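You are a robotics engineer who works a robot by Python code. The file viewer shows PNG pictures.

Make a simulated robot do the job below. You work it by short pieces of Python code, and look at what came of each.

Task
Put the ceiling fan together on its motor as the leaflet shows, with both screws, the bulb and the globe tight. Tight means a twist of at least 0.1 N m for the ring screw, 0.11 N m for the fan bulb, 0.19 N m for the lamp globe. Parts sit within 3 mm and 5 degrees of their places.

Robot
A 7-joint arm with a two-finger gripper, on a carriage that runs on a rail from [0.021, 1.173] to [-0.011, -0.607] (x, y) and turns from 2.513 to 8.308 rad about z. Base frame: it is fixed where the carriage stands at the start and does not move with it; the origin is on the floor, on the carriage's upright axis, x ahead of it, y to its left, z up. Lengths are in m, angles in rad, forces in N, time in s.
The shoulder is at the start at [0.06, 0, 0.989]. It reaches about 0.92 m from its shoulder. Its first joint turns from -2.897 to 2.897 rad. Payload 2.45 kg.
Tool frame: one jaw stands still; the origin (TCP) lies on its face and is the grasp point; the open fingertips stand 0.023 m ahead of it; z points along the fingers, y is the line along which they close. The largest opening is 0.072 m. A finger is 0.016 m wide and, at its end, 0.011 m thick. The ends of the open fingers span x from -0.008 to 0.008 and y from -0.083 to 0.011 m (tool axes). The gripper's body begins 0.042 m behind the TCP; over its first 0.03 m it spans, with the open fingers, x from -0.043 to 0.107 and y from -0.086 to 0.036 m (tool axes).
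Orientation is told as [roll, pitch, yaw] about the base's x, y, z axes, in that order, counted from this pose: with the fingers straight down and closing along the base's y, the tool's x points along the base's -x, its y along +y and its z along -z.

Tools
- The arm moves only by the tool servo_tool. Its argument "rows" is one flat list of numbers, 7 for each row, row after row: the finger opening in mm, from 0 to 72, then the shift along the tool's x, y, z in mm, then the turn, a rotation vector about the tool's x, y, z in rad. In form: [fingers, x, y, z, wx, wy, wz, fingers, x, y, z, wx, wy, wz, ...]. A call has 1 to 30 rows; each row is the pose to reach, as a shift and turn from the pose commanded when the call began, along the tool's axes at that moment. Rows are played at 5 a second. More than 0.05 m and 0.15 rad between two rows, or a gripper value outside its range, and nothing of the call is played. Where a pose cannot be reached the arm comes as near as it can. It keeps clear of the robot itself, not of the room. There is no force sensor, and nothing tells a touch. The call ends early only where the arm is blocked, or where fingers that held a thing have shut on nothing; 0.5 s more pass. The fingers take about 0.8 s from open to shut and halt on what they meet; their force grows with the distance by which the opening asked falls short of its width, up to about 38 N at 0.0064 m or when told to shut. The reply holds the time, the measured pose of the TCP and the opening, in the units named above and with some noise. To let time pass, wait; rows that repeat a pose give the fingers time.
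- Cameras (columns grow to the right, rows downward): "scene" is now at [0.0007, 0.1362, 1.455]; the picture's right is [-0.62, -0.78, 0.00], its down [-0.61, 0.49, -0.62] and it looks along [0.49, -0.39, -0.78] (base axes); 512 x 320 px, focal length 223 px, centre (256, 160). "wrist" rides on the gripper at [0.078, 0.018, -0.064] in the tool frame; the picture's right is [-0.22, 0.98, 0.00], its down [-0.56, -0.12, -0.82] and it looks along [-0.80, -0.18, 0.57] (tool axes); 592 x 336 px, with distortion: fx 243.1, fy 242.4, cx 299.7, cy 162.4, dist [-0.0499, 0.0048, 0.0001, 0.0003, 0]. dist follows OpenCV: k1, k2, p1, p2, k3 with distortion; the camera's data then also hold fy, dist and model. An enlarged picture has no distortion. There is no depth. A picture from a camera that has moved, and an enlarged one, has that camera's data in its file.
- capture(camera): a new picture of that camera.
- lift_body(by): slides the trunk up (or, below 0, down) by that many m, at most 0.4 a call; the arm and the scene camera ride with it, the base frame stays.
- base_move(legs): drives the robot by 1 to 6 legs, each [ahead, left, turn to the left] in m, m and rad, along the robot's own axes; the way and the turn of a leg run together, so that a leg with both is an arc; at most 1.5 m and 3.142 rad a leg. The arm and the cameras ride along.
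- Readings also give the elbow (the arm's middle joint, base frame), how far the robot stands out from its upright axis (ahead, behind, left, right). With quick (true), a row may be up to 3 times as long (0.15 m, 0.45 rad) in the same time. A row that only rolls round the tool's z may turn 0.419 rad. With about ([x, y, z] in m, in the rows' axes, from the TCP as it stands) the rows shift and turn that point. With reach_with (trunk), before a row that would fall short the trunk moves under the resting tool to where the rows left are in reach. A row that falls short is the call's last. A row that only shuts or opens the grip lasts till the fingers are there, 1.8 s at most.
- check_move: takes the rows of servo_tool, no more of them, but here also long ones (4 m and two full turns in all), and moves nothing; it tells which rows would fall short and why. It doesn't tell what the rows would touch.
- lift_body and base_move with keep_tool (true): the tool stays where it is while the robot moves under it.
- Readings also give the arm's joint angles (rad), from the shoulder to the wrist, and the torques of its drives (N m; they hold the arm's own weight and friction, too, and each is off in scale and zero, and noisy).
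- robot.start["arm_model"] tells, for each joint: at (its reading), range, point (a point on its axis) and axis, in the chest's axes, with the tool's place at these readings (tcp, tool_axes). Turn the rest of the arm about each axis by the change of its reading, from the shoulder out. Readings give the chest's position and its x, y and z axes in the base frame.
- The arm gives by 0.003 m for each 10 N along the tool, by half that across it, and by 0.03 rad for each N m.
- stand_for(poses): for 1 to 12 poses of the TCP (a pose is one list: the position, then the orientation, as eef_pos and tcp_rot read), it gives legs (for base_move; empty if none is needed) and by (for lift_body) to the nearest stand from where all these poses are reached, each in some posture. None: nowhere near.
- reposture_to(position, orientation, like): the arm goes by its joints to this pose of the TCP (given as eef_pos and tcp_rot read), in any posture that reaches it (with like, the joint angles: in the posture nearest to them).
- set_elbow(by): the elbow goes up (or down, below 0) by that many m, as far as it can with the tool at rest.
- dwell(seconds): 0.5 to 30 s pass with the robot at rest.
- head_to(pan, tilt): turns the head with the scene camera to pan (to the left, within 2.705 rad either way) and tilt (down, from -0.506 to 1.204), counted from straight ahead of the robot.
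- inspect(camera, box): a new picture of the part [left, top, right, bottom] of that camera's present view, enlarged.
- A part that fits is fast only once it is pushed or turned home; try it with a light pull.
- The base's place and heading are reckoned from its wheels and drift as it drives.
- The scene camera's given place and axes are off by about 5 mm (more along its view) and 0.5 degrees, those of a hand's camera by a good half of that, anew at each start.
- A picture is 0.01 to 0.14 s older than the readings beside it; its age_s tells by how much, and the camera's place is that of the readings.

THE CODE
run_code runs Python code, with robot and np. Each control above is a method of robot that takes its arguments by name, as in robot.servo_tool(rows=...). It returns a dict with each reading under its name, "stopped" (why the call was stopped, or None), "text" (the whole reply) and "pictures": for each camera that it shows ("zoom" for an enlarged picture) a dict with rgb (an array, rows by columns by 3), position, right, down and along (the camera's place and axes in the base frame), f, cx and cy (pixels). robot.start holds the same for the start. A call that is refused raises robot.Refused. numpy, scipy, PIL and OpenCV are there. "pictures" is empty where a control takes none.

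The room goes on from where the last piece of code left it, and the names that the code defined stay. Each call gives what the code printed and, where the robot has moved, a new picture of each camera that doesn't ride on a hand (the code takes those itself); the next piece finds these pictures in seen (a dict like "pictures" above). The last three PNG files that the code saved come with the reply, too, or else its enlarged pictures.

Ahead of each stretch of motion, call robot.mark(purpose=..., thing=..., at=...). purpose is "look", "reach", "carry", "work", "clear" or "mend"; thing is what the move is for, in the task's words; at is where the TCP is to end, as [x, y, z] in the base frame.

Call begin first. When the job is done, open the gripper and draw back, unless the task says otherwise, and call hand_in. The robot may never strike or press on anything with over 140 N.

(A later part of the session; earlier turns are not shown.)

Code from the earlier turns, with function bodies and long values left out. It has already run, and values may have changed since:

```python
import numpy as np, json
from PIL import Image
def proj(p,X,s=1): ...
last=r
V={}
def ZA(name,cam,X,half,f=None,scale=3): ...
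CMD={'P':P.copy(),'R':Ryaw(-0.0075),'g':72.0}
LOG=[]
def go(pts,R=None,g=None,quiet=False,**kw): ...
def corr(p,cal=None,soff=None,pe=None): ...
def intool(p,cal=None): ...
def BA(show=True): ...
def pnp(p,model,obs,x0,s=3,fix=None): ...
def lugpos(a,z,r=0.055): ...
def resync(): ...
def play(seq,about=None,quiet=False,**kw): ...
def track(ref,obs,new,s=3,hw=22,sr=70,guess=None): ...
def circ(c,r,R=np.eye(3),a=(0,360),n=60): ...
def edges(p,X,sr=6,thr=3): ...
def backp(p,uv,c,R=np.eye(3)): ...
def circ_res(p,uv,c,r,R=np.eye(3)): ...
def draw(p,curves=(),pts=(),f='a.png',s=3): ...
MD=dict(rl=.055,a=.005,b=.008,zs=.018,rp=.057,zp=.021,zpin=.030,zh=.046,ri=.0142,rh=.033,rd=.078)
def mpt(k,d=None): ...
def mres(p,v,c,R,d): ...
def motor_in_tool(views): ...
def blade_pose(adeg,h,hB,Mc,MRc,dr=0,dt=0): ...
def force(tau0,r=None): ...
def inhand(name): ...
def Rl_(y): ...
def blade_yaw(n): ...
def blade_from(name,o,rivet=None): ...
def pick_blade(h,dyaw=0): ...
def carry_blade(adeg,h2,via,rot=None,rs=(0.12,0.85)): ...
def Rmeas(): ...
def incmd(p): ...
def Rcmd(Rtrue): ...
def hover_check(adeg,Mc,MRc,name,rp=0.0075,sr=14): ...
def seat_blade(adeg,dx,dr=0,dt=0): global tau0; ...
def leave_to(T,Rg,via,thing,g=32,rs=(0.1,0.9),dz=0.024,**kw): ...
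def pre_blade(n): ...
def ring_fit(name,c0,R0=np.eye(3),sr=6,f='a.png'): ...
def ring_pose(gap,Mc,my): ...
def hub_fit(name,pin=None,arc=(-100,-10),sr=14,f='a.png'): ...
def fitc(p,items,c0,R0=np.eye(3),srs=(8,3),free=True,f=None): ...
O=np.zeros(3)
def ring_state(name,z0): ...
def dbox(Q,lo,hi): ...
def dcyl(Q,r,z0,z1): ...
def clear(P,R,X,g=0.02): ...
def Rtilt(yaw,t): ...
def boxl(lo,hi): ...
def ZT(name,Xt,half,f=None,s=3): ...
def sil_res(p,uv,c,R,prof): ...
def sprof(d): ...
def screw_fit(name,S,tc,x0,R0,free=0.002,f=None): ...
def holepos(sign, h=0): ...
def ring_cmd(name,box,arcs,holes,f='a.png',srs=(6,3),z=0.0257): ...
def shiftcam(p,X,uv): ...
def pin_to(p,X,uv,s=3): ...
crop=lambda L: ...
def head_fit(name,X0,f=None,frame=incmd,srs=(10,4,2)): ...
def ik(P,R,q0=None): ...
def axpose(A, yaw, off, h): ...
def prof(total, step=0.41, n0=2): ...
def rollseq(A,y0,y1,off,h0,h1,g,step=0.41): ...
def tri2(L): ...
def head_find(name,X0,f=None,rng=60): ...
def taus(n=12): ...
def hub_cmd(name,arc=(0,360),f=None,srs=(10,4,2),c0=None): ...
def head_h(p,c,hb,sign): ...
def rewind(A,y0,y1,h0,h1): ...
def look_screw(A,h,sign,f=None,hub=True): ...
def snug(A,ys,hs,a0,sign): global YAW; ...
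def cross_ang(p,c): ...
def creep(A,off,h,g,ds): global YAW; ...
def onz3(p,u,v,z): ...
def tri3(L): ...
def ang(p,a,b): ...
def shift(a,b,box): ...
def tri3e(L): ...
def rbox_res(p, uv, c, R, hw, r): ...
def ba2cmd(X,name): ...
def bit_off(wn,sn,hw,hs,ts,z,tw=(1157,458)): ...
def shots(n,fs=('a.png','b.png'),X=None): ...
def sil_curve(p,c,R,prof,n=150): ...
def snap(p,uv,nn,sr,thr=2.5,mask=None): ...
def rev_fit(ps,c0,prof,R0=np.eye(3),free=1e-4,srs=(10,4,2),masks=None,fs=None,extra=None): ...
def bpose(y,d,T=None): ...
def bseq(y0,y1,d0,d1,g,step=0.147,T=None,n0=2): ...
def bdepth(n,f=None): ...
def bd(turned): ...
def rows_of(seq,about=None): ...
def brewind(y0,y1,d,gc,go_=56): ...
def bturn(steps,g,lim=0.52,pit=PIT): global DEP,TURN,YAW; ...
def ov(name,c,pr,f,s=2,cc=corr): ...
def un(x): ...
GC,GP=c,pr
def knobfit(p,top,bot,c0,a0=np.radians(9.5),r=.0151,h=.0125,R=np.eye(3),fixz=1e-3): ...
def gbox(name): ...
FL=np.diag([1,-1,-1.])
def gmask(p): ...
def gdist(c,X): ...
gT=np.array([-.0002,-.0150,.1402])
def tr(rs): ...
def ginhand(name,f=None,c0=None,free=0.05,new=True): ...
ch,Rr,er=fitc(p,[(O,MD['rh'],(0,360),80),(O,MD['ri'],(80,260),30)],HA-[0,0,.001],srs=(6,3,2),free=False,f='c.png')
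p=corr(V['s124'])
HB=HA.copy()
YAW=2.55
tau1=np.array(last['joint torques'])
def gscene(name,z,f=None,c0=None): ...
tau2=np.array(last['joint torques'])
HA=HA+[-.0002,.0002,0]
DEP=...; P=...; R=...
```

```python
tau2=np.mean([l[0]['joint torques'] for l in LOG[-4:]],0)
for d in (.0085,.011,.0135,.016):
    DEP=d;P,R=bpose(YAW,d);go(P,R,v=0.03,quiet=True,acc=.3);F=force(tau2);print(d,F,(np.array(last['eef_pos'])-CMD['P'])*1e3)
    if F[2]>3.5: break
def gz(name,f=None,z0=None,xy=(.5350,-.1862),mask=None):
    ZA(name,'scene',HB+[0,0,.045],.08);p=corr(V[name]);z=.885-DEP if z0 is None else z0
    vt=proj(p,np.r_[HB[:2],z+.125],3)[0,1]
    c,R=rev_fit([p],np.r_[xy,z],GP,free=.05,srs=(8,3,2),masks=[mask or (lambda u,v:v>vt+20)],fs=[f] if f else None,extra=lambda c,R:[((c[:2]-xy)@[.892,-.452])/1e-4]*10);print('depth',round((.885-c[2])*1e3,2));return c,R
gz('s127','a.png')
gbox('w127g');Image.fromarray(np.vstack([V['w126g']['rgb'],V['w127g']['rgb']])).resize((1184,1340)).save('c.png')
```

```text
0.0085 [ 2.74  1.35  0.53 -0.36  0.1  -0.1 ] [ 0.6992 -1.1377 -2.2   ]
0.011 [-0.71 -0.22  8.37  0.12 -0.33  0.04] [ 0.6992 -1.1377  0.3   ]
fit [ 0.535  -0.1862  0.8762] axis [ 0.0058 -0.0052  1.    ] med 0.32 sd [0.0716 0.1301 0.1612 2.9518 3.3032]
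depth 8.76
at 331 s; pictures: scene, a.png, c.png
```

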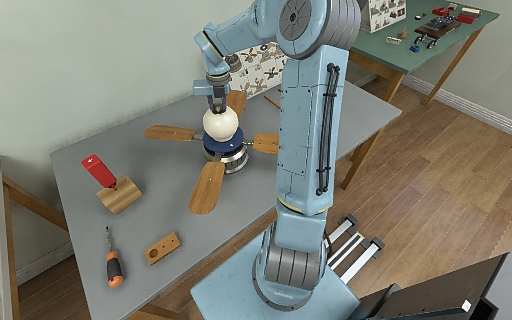

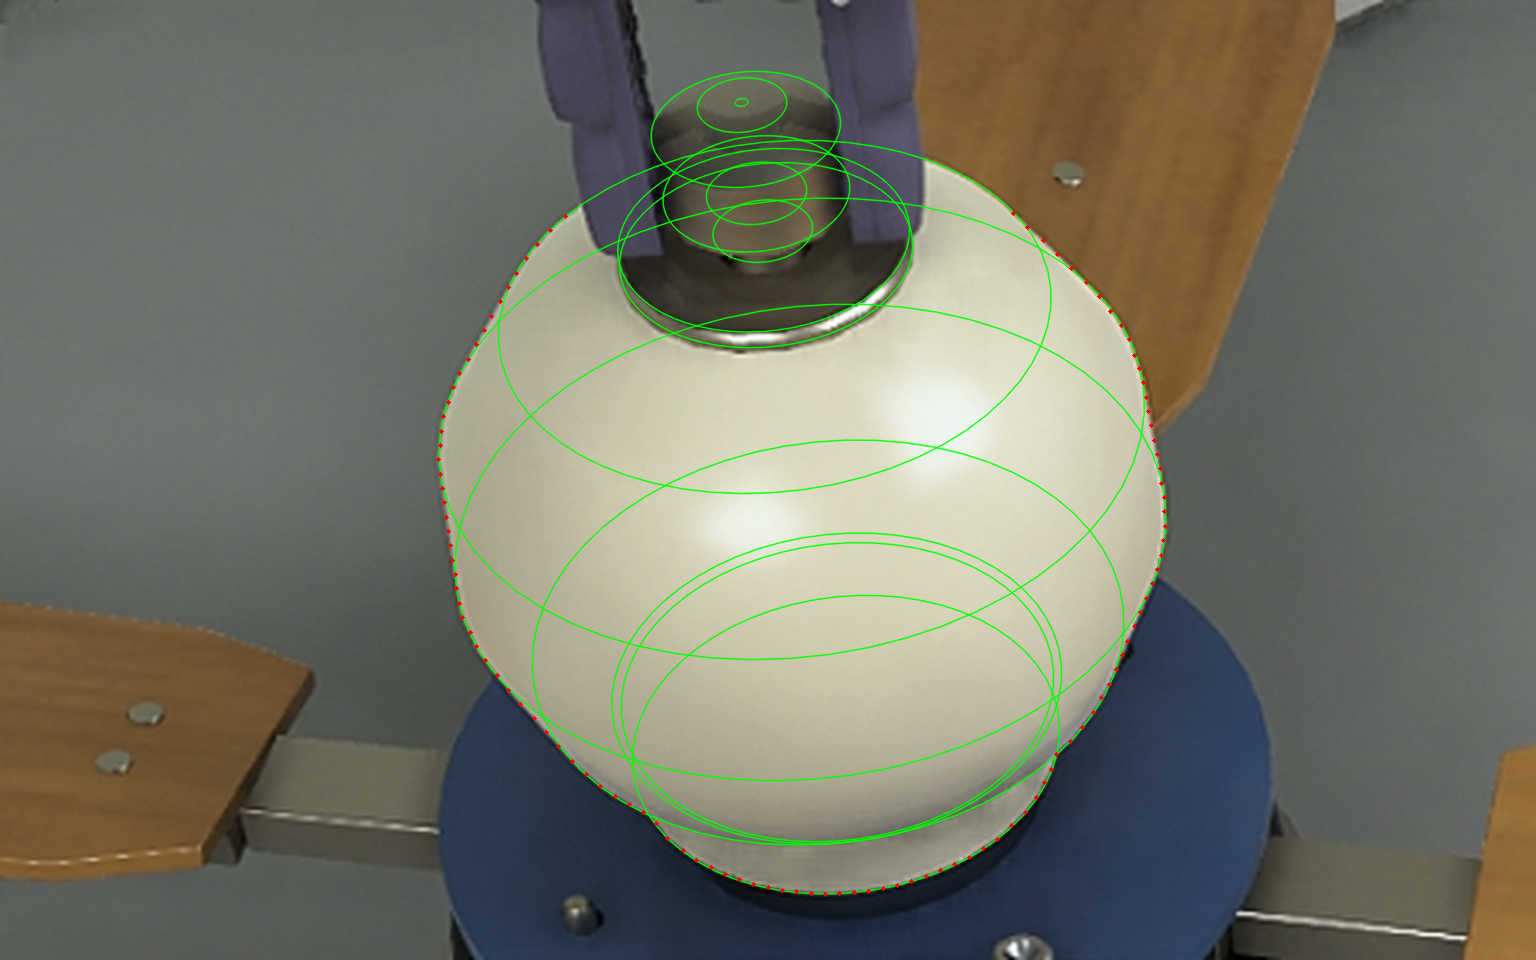

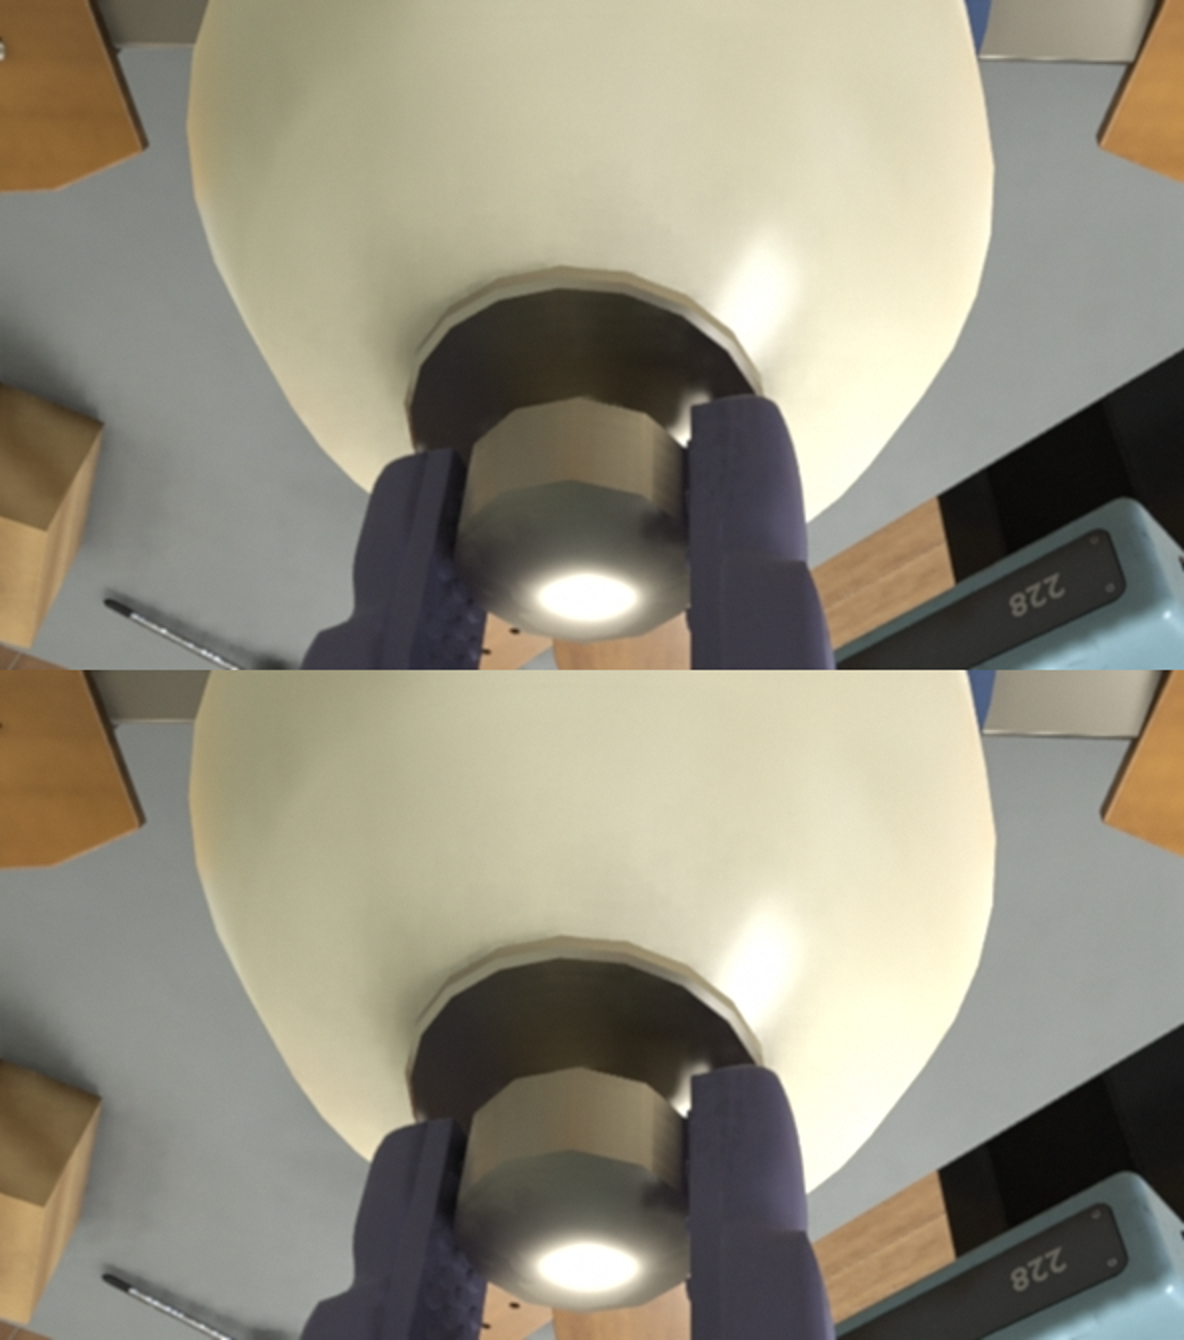

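```python
TURN=0;PITG=0.0024/2/np.pi;capT=np.array([0,-.0146,.1402])
robot.mark(purpose='work',thing='lamp globe',at=[float(v) for v in bpose(YAW-2*np.pi,DEP+.003)[0]])
for i in range(3):
    st=bturn([1.02],25.5,lim=.5,pit=PITG)
    gz('s128_%d'%i,'a.png',z0=.8755)
    if st: break
gbox('w128g');Image.fromarray(np.vstack([V['w127g']['rgb'],V['w128g']['rgb']])).resize((1184,1340)).save('c.png')
```

```text
332.6 yaw 1.53 turns 0.16 tau [1.68, -15.76, 2.2, -7.17, 0.13, 0.08, 0.38] lag 0.003 dz 0.4 0.0293
fit [ 0.5351 -0.186   0.8752] axis [ 0.0157 -0.0103  0.9998] med 0.47 sd [0.0916 0.1719 0.1805 3.5144 3.6729]
depth 9.82
334.5 yaw 0.51 turns 0.32 tau [0.61, -15.99, 1.88, -8.8, 0.08, 0.14, 0.35] lag 0.002 dz 1.1 0.0293
fit [ 0.535  -0.1862  0.8746] axis [ 0.014  -0.0066  0.9999] med 0.48 sd [0.0859 0.1591 0.1848 3.0994 3.8979]
depth 10.42
336.4 yaw -0.51 turns 0.49 tau [0.41, -15.84, 1.32, -6.86, 0.24, 0.65, 0.47] lag 0.008 dz 0.3 0.0293
fit [ 0.535  -0.1863  0.8742] axis [ 0.0074 -0.0028  1.    ] med 0.37 sd [0.0617 0.1086 0.1615 2.5764 3.4516]
depth 10.79
at 336 s; pictures: scene, a.png, c.png
```

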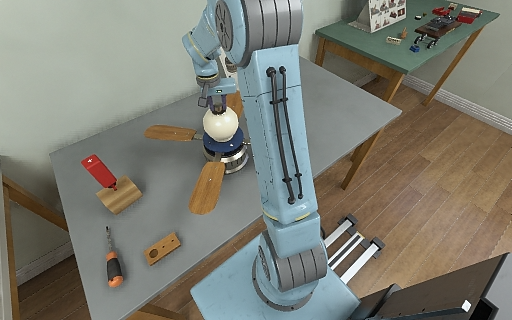

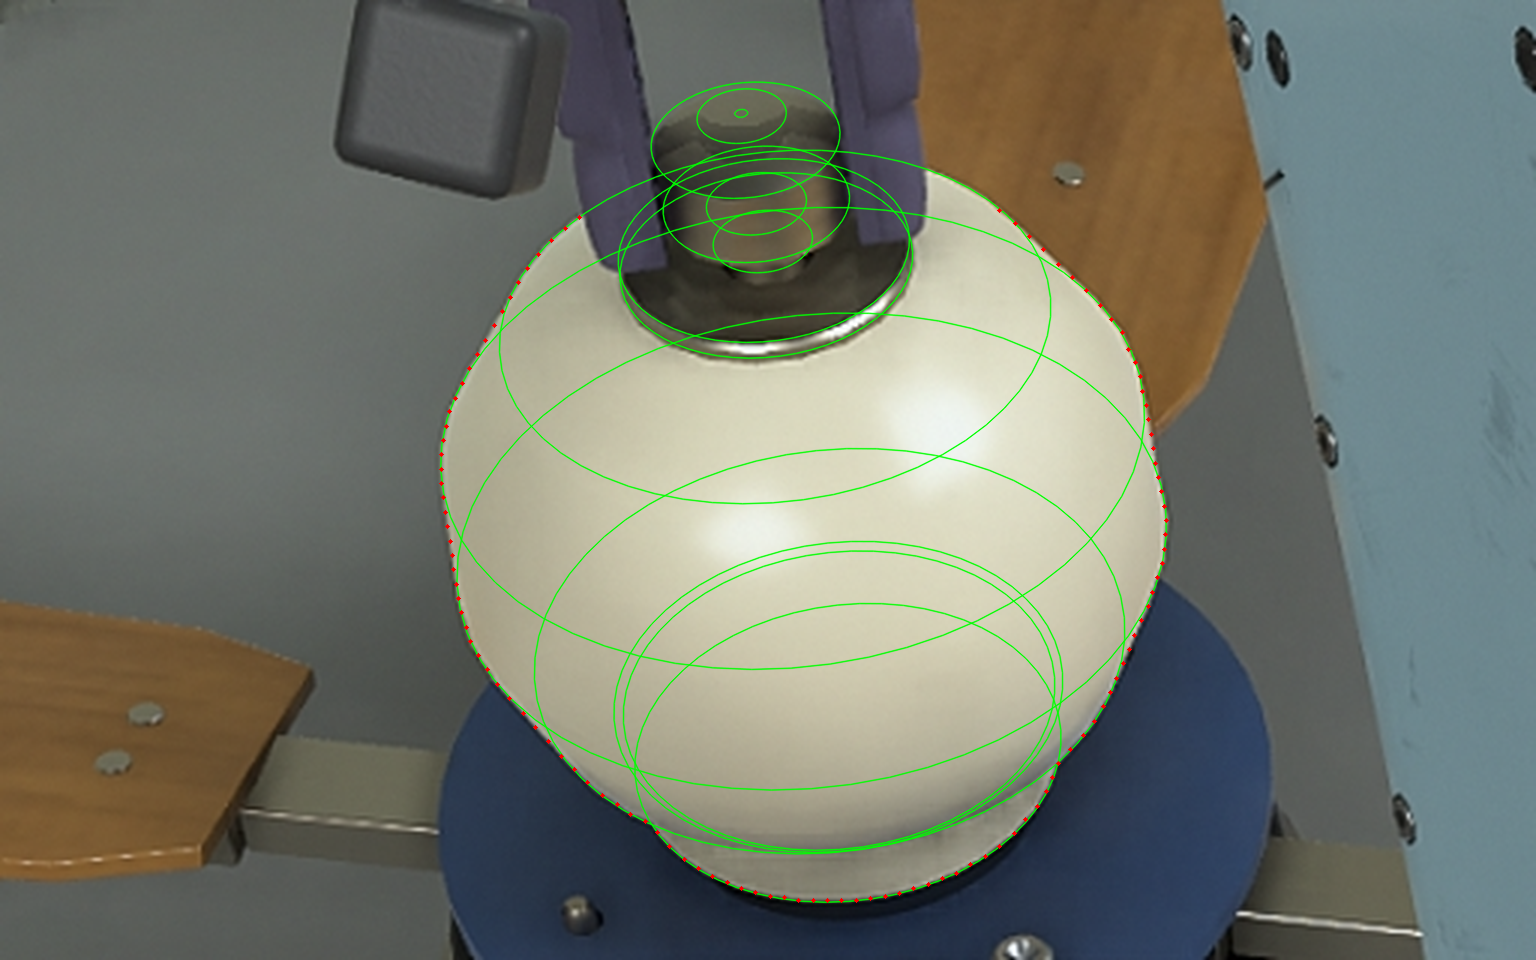

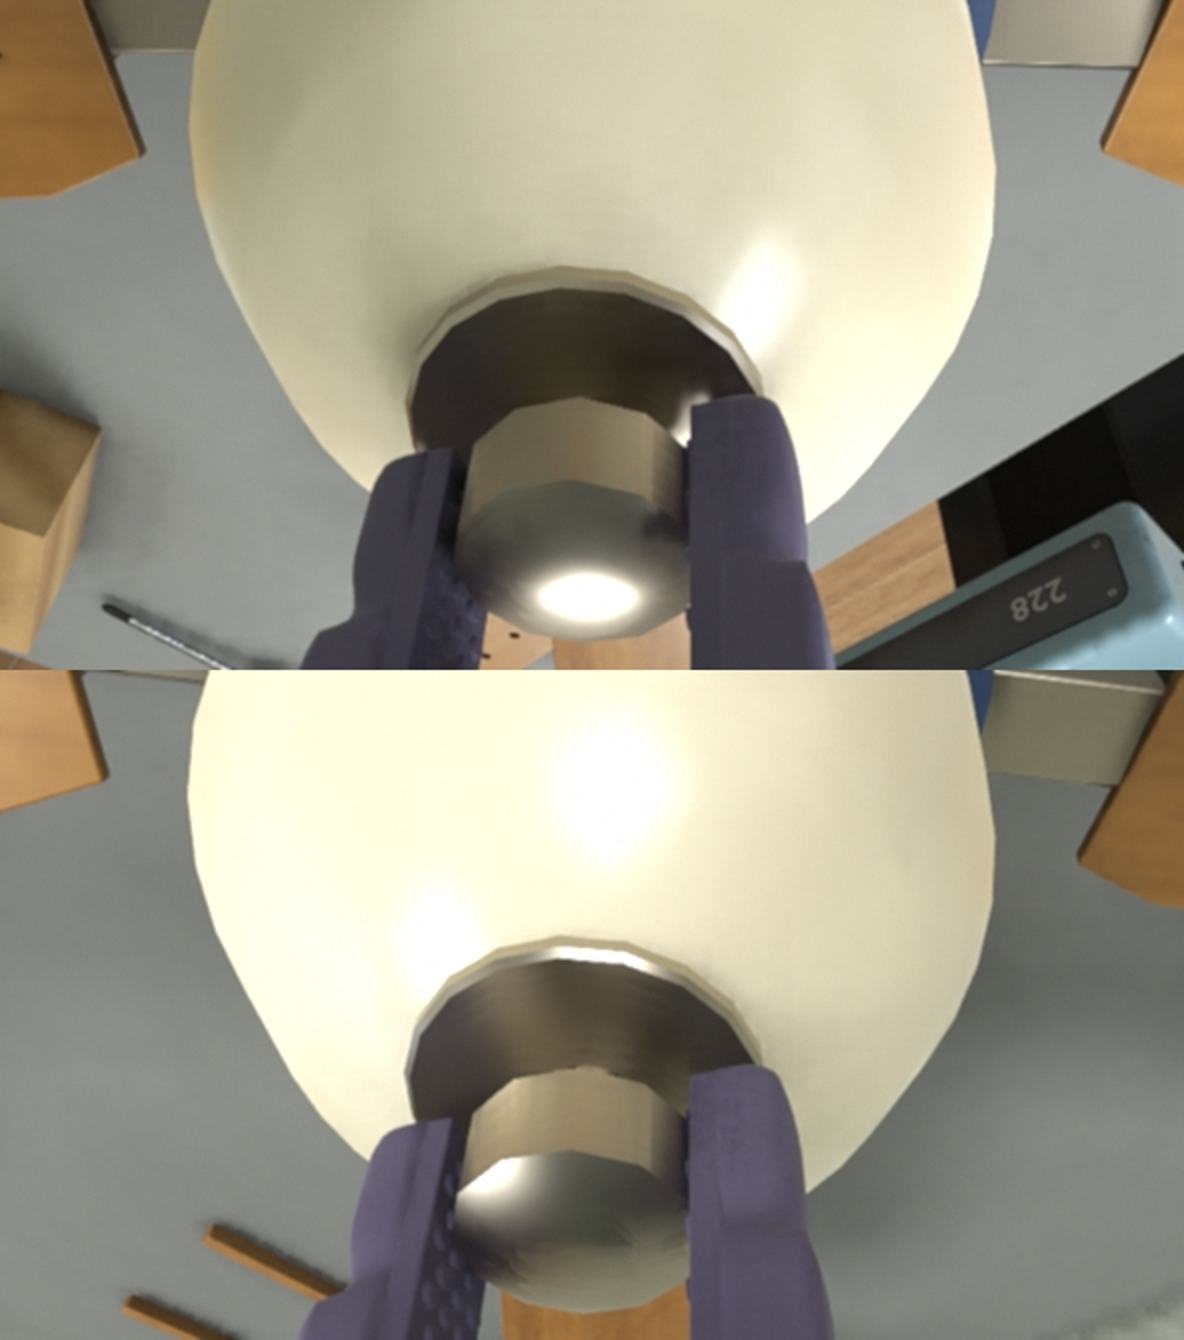

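```python
PITG=0.003/2/np.pi
for i in range(3):
    st=bturn([1.17],25.5,lim=.55,pit=PITG)
    gz('s129_%d'%i,'a.png',z0=.8735-.0007*i)
    if st: break
print(DEP,last['joint angles'])
gbox('w129g');Image.fromarray(np.vstack([V['w128g']['rgb'],V['w129g']['rgb']])).resize((1184,1340)).save('c.png')
```

```text
338.7 yaw -1.68 turns 0.67 tau [0.48, -17.31, 0.39, -7.53, 0.12, 0.72, 0.42] lag 0.008 dz 0.6 0.0293
fit [ 0.5351 -0.1861  0.8734] axis [ 0.0077 -0.0064  0.9999] med 0.48 sd [0.08   0.1473 0.1921 3.2249 4.167 ]
depth 11.57
340.9 yaw -2.85 turns 0.86 tau [-0.01, -17.43, -0.16, -7.69, 0.53, 0.48, 0.35] lag -0.002 dz 0.1 0.0293
fit [ 0.5351 -0.186   0.8734] axis [-0.008  -0.0027  1.    ] med 0.4 sd [0.0862 0.1605 0.2666 2.9322 6.5593]
depth 11.59
343.1 yaw -4.02 turns 1.05 tau [1.07, -16.45, -3.79, -8.61, 0.15, 0.19, 0.35] lag 0.0018 dz 0.0 0.0293
fit [ 0.5349 -0.1864  0.8676] axis [0.0156 0.0459 0.9988] med 1.3 sd [0.1093 0.2063 0.4164 0.0287 8.3102]
depth 17.37
0.013844735452824535 [-0.311, 0.545, -0.862, 1.756, 0.126, 1.25, 2.95]
at 343 s; pictures: scene, a.png, c.png
```

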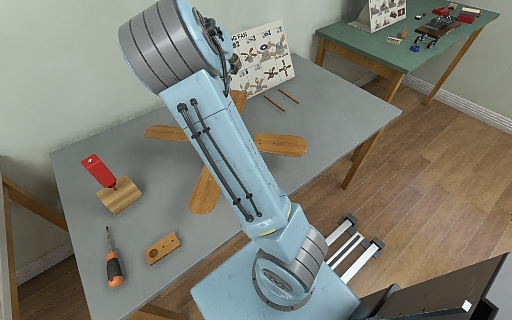

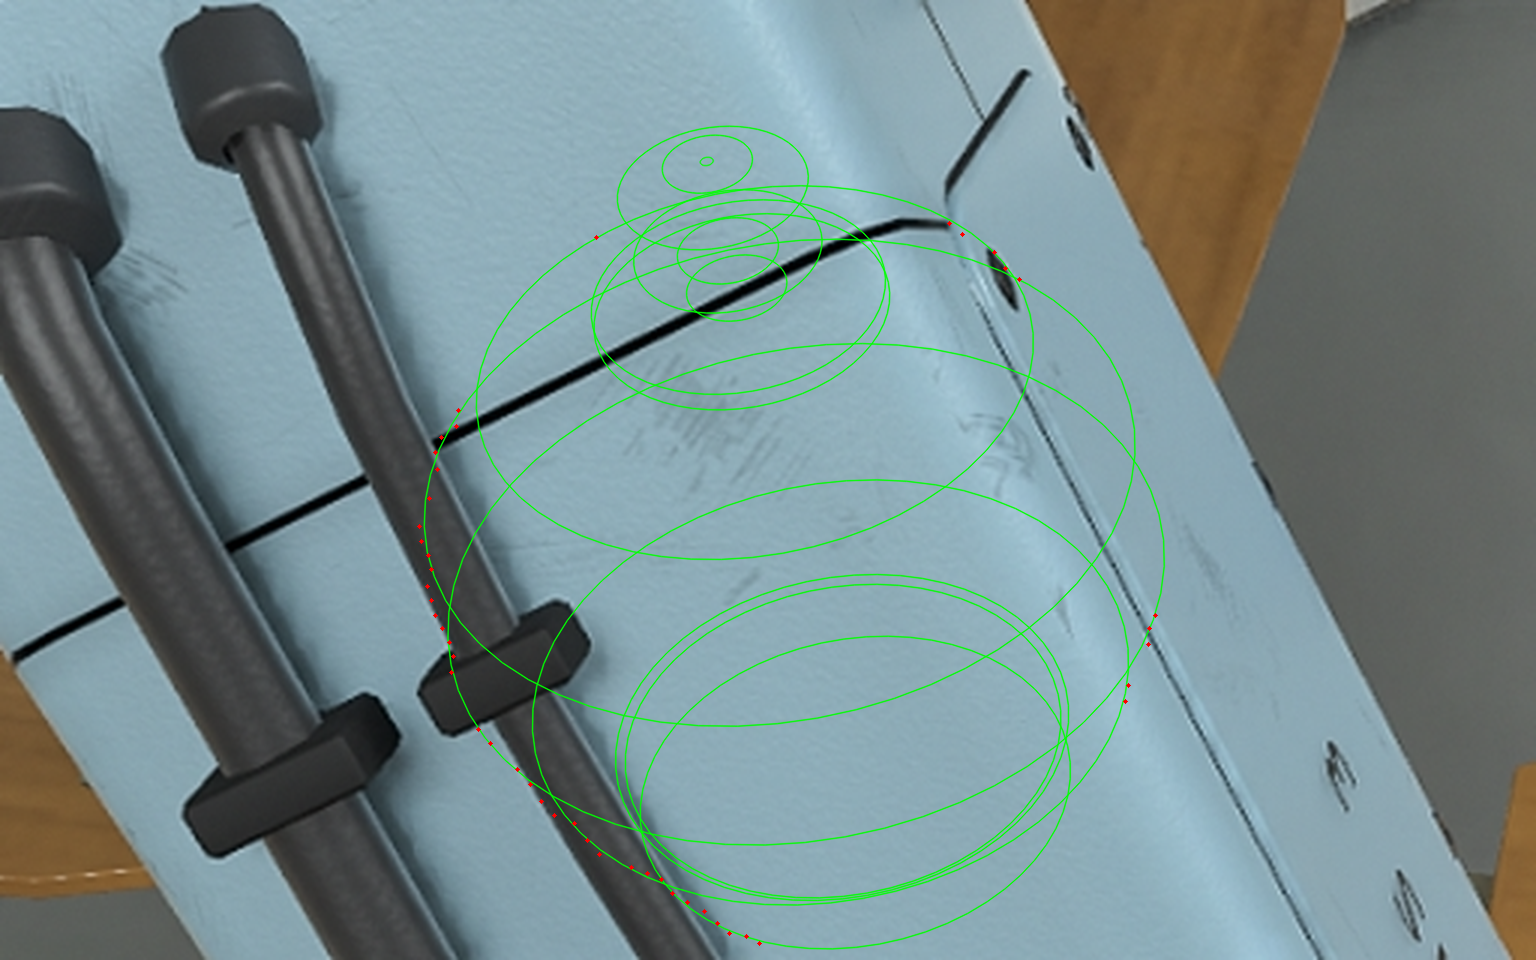

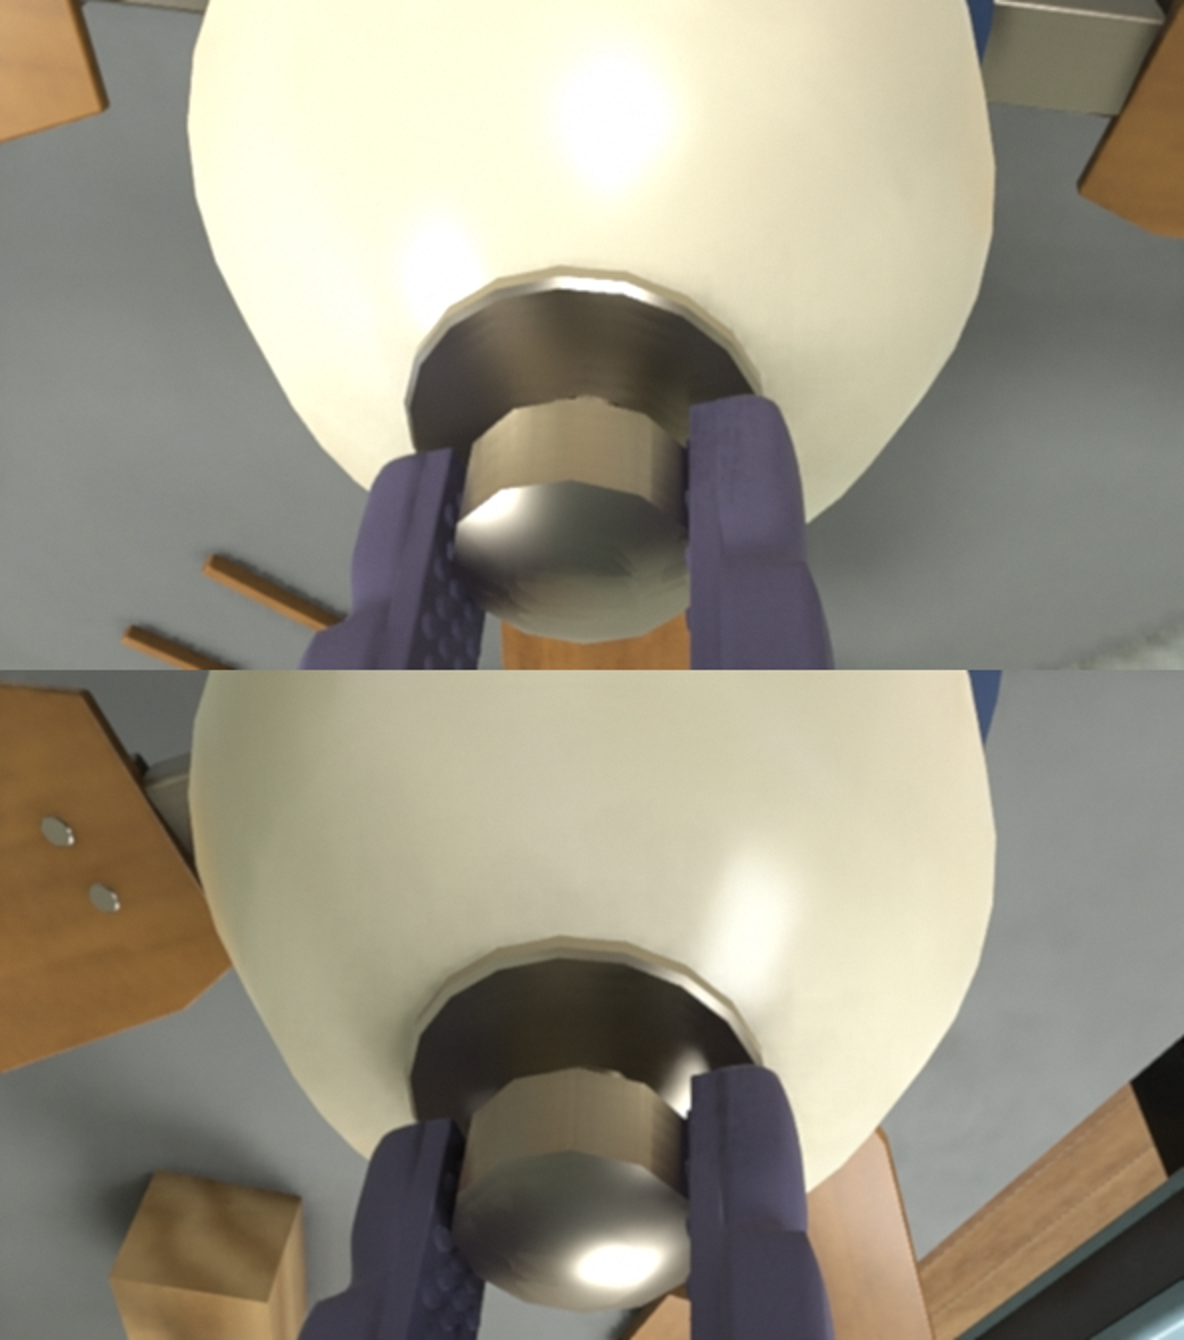

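```python
DEP=0.0127
brewind(YAW,YAW+2*np.pi,DEP,25.5,go_=41);YAW+=2*np.pi
gz('s130','a.png',z0=.8725)
gbox('w130g');Image.fromarray(np.vstack([V['w129g']['rgb'],V['w130g']['rgb']])).resize((1184,1340)).save('c.png')
```

```text
t 348.5 stopped None P [ 0.5209 -0.1985  1.0113] rpy [0.0007 0.0013 2.2652] g 0.0413 
  err mm [ 0.8992 -0.7653 -2.1617] rot [-0.0014 -0.0003  0.002 ] 
  q [0.721, 0.459, 0.578, 1.766, -0.614, 1.175, -2.627] tau [1.46, -17.03, 3.01, -9.53, 0.25, -0.18, 0.32]
t 349.8 stopped None P [ 0.5249 -0.1948  1.0112] rpy [-0.0003  0.0023  2.2632] g 0.0292 
  err mm [ 0.2884 -0.8682 -2.321 ] rot [-0.0016 -0.0017  0.    ] 
  q [0.709, 0.468, 0.576, 1.758, -0.62, 1.18, -2.616] tau [0.93, -16.96, 2.64, -9.4, 0.02, -0.17, 0.37]
fit [ 0.5351 -0.186   0.8718] axis [ 0.0132 -0.0086  0.9999] med 0.43 sd [0.0787 0.1458 0.1805 3.1569 3.4723]
depth 13.24
at 350 s; pictures: scene, a.png, c.png
```

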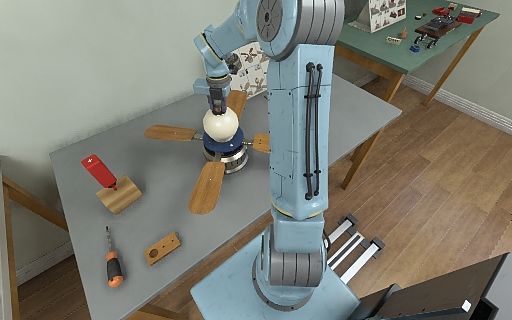

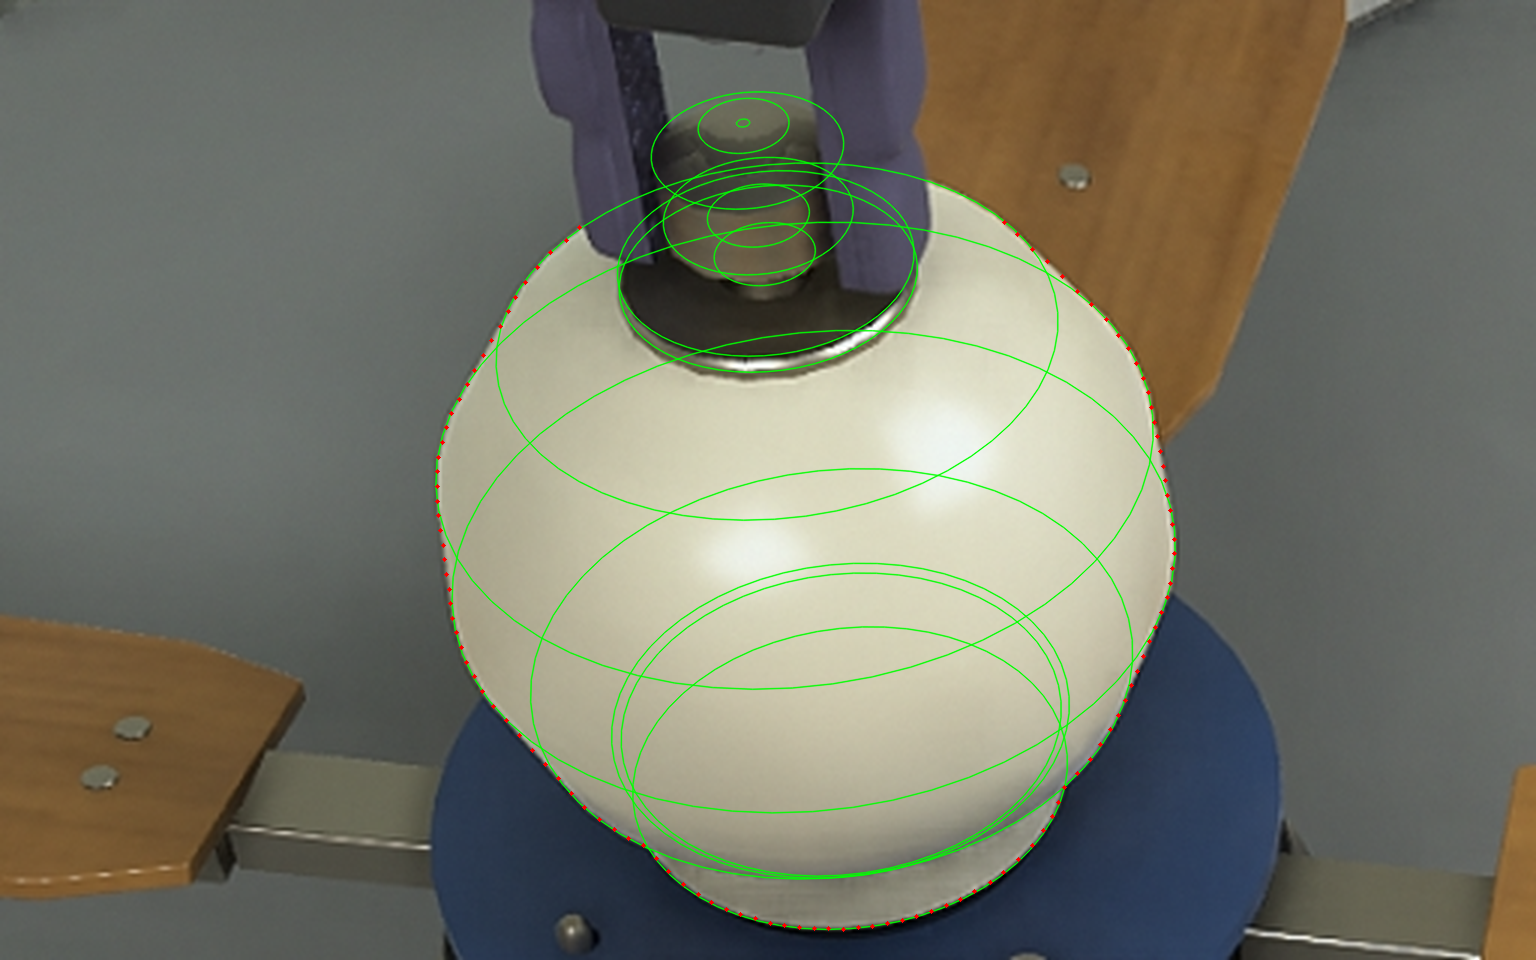

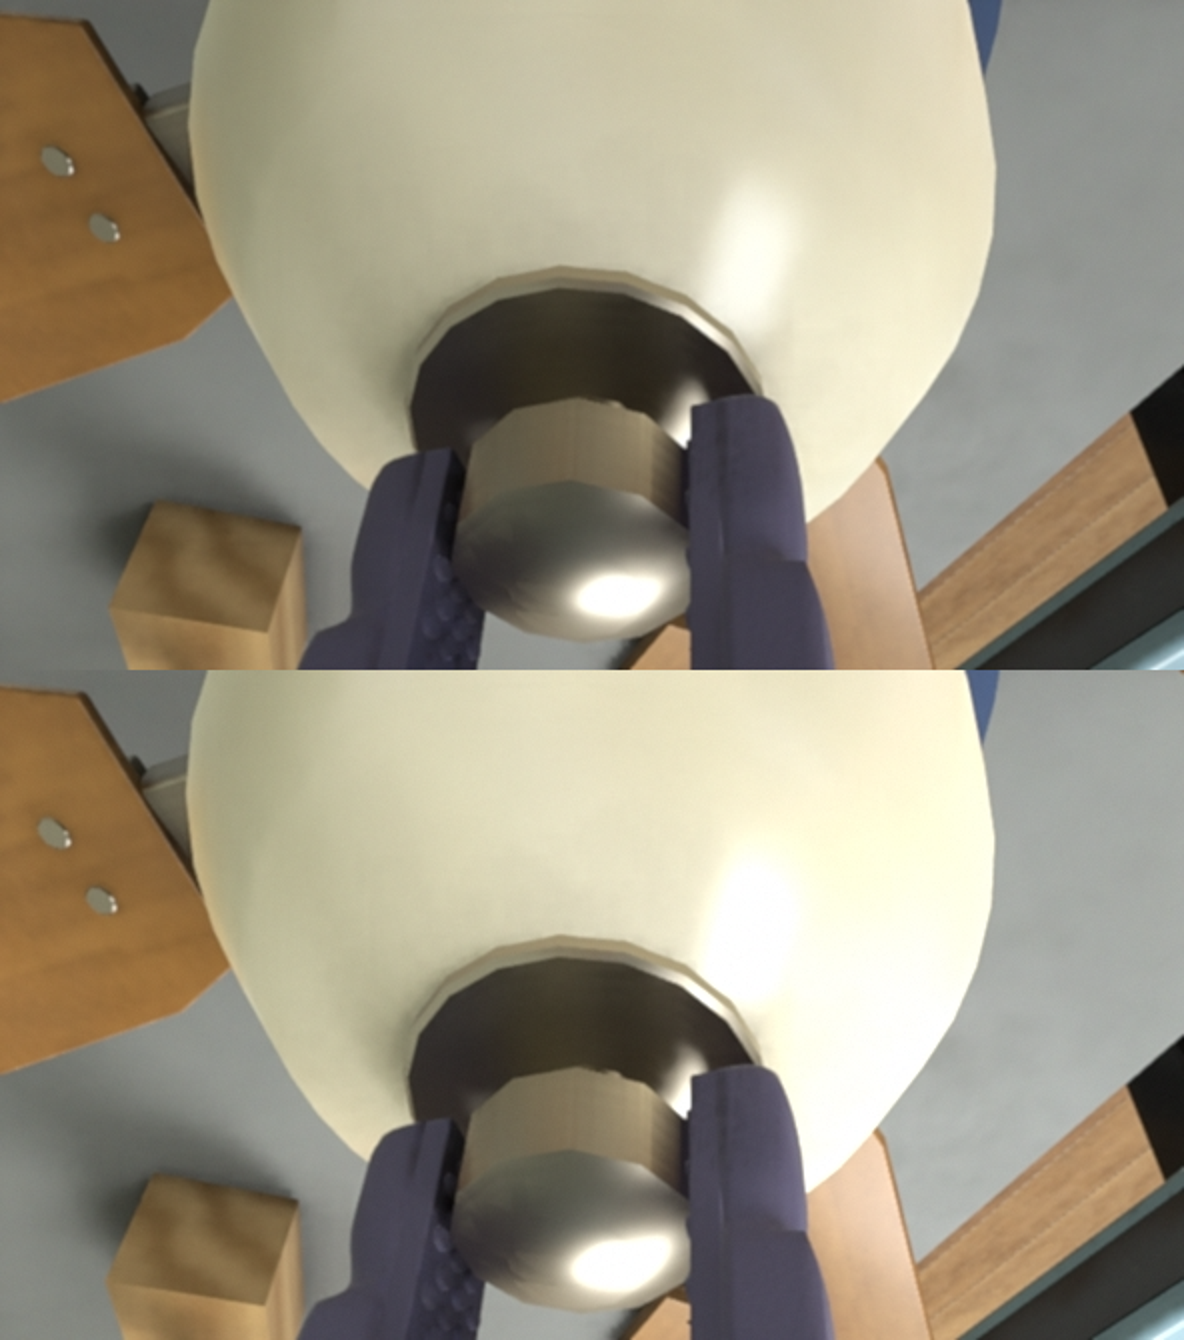

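```python
PITG=0.0042/2/np.pi;DEP+=.0003
robot.mark(purpose='work',thing='lamp globe',at=[float(v) for v in bpose(YAW-6.16,DEP+.004)[0]])
ks=[]
for i in range(7):
    st=bturn([0.88],25.5,lim=.52,pit=PITG)
    ks.append(ZT('w131_%d'%i,[0,-.0146,.018],.028)['rgb'])
    if YAW>-2.6: gz('s131_%d'%i,'a.png')
    if st: break
print(DEP,last['joint angles'])
M=Image.new('RGB',(592*3,335*3))
for i,k in enumerate(ks): M.paste(Image.fromarray(k),((i%3)*592,(i//3)*335))
M.save('c.png')
```

```text
351.6 yaw 1.38 turns 1.19 tau [0.85, -17.98, 2.17, -8.81, 0.17, 0.15, 0.36] lag 0.0008 dz -0.7 0.0292
fit [ 0.5351 -0.186   0.8711] axis [ 0.0143 -0.0095  0.9999] med 0.48 sd [0.1055 0.2008 0.1963 4.1487 3.9133]
depth 13.89
353.2 yaw 0.5 turns 1.33 tau [1.54, -16.75, 0.65, -8.1, -0.01, 0.17, 0.32] lag 0.0048 dz -1.6 0.0292
fit [ 0.5351 -0.1861  0.8706] axis [ 0.0156 -0.0085  0.9998] med 0.5 sd [0.0798 0.1472 0.1909 3.09   3.7462]
depth 14.38
354.9 yaw -0.38 turns 1.47 tau [0.86, -18.54, 0.76, -7.32, 0.4, 0.67, 0.6] lag 0.0088 dz -1.1 0.0292
fit [ 0.535  -0.1861  0.8699] axis [ 0.015  -0.007   0.9999] med 0.53 sd [0.0723 0.1308 0.1914 2.7462 3.7341]
depth 15.13
0.014764710009002934 [0.234, 0.438, -0.005, 1.721, -0.311, 1.152, -0.194]
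at 355 s; pictures: scene, a.png, c.png
```

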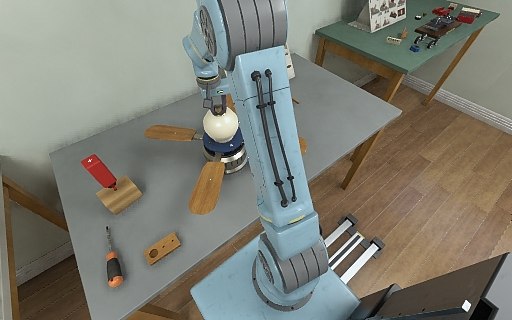

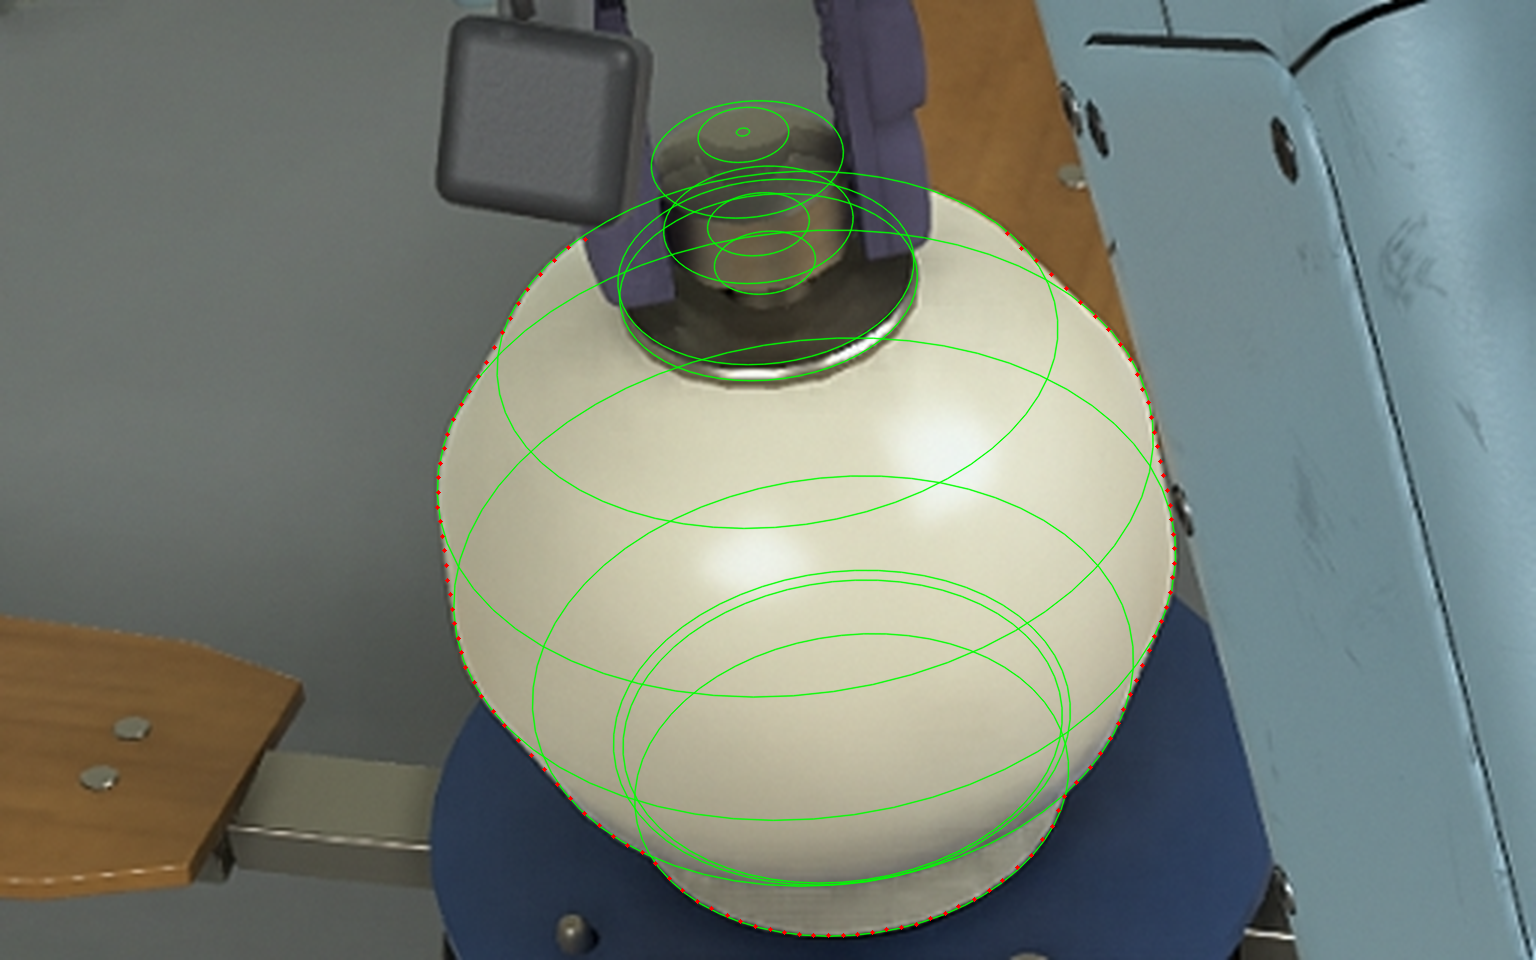

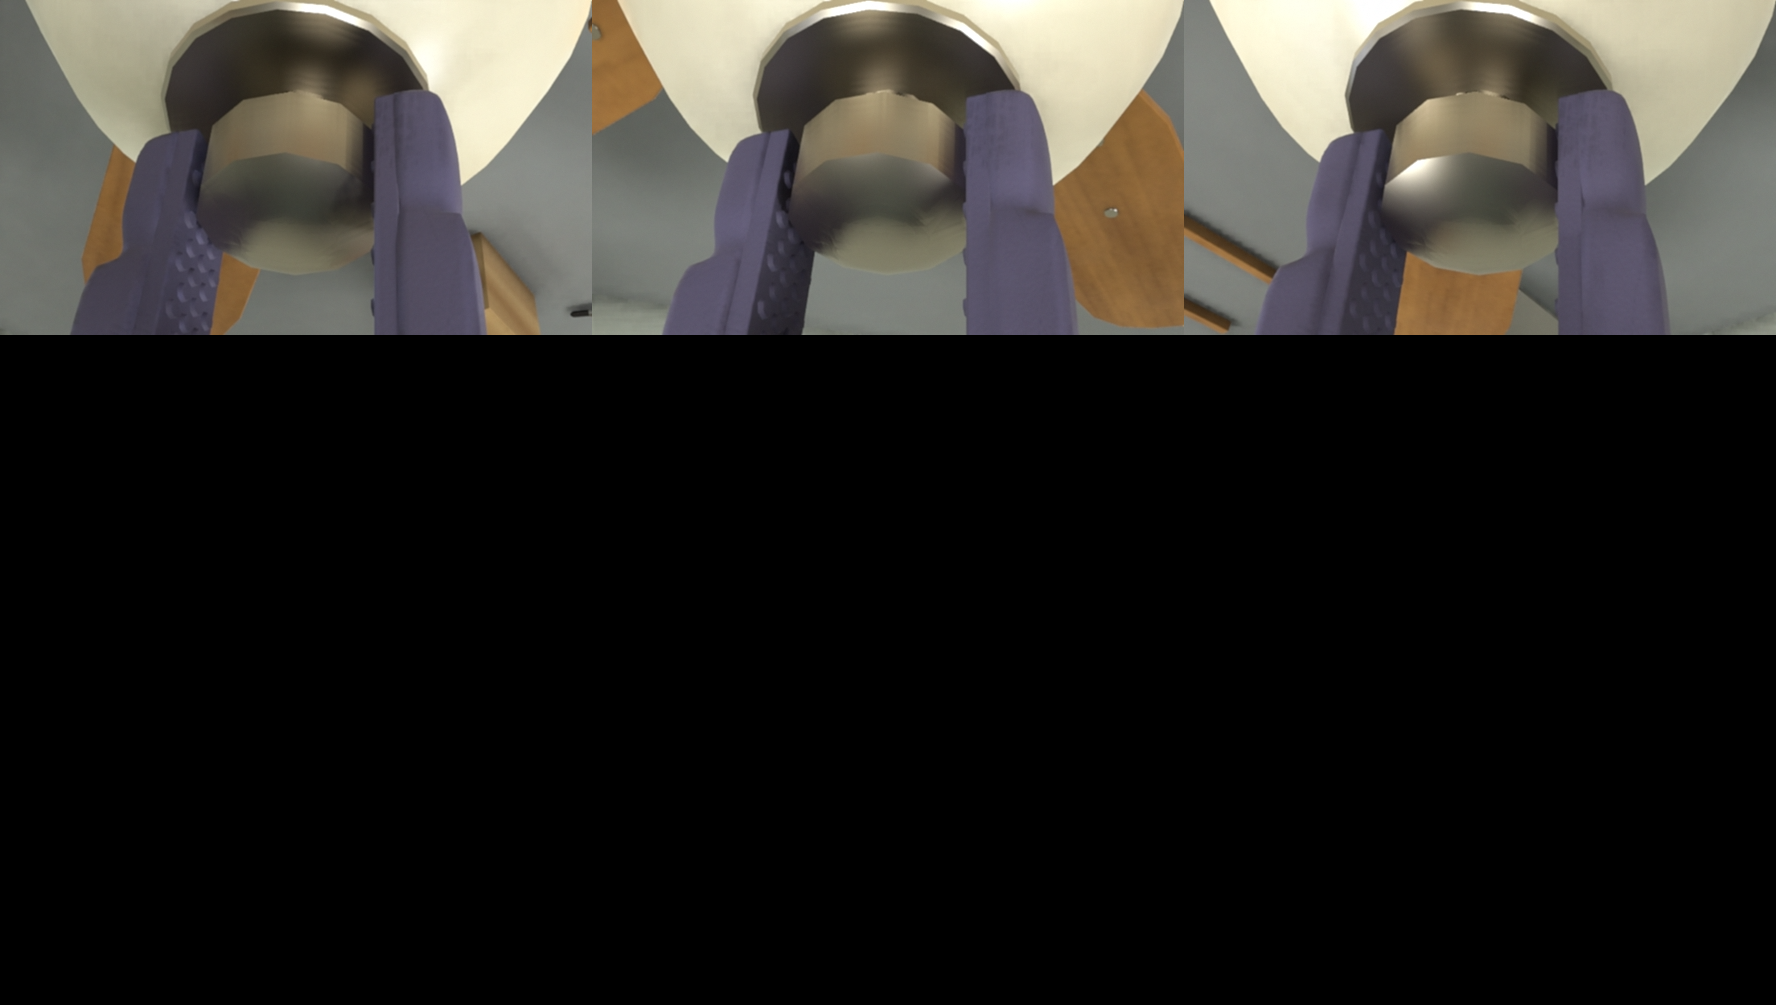

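```python
ks=[ZT('w132_r',[0,-.0146,.018],.02)['rgb']]
for i in range(3):
    st=bturn([0.07],25.5,lim=.68,pit=PITG)
    ks.append(ZT('w132_%d'%i,[0,-.0146,.018],.02)['rgb'])
    if st: break
def sheet(ks,f,n=2,s=1.5):
    M=Image.new('RGB',(592*n,335*((len(ks)+n-1)//n)))
    for i,k in enumerate(ks): M.paste(Image.fromarray(k),((i%n)*592,(i//n)*335))
    M.resize((int(M.width*s),int(M.height*s)),Image.LANCZOS).save(f)
sheet(ks,'c.png');gz('s132','a.png')
```

```text
355.4 yaw -0.45 turns 1.48 tau [1.28, -17.76, -0.12, -8.47, 0.26, 0.65, 0.63] lag 0.0128 dz -2.3 0.0292
356.0 yaw -0.52 turns 1.49 tau [0.5, -18.17, 0.5, -7.11, 0.45, 0.94, 0.75] lag 0.0158 dz -0.8 0.0292
fit [ 0.5351 -0.186   0.8703] axis [ 0.0052 -0.0059  1.    ] med 0.37 sd [0.0679 0.1225 0.1801 2.8005 3.7457]
depth 14.71
at 356 s; pictures: scene, c.png, a.png
```

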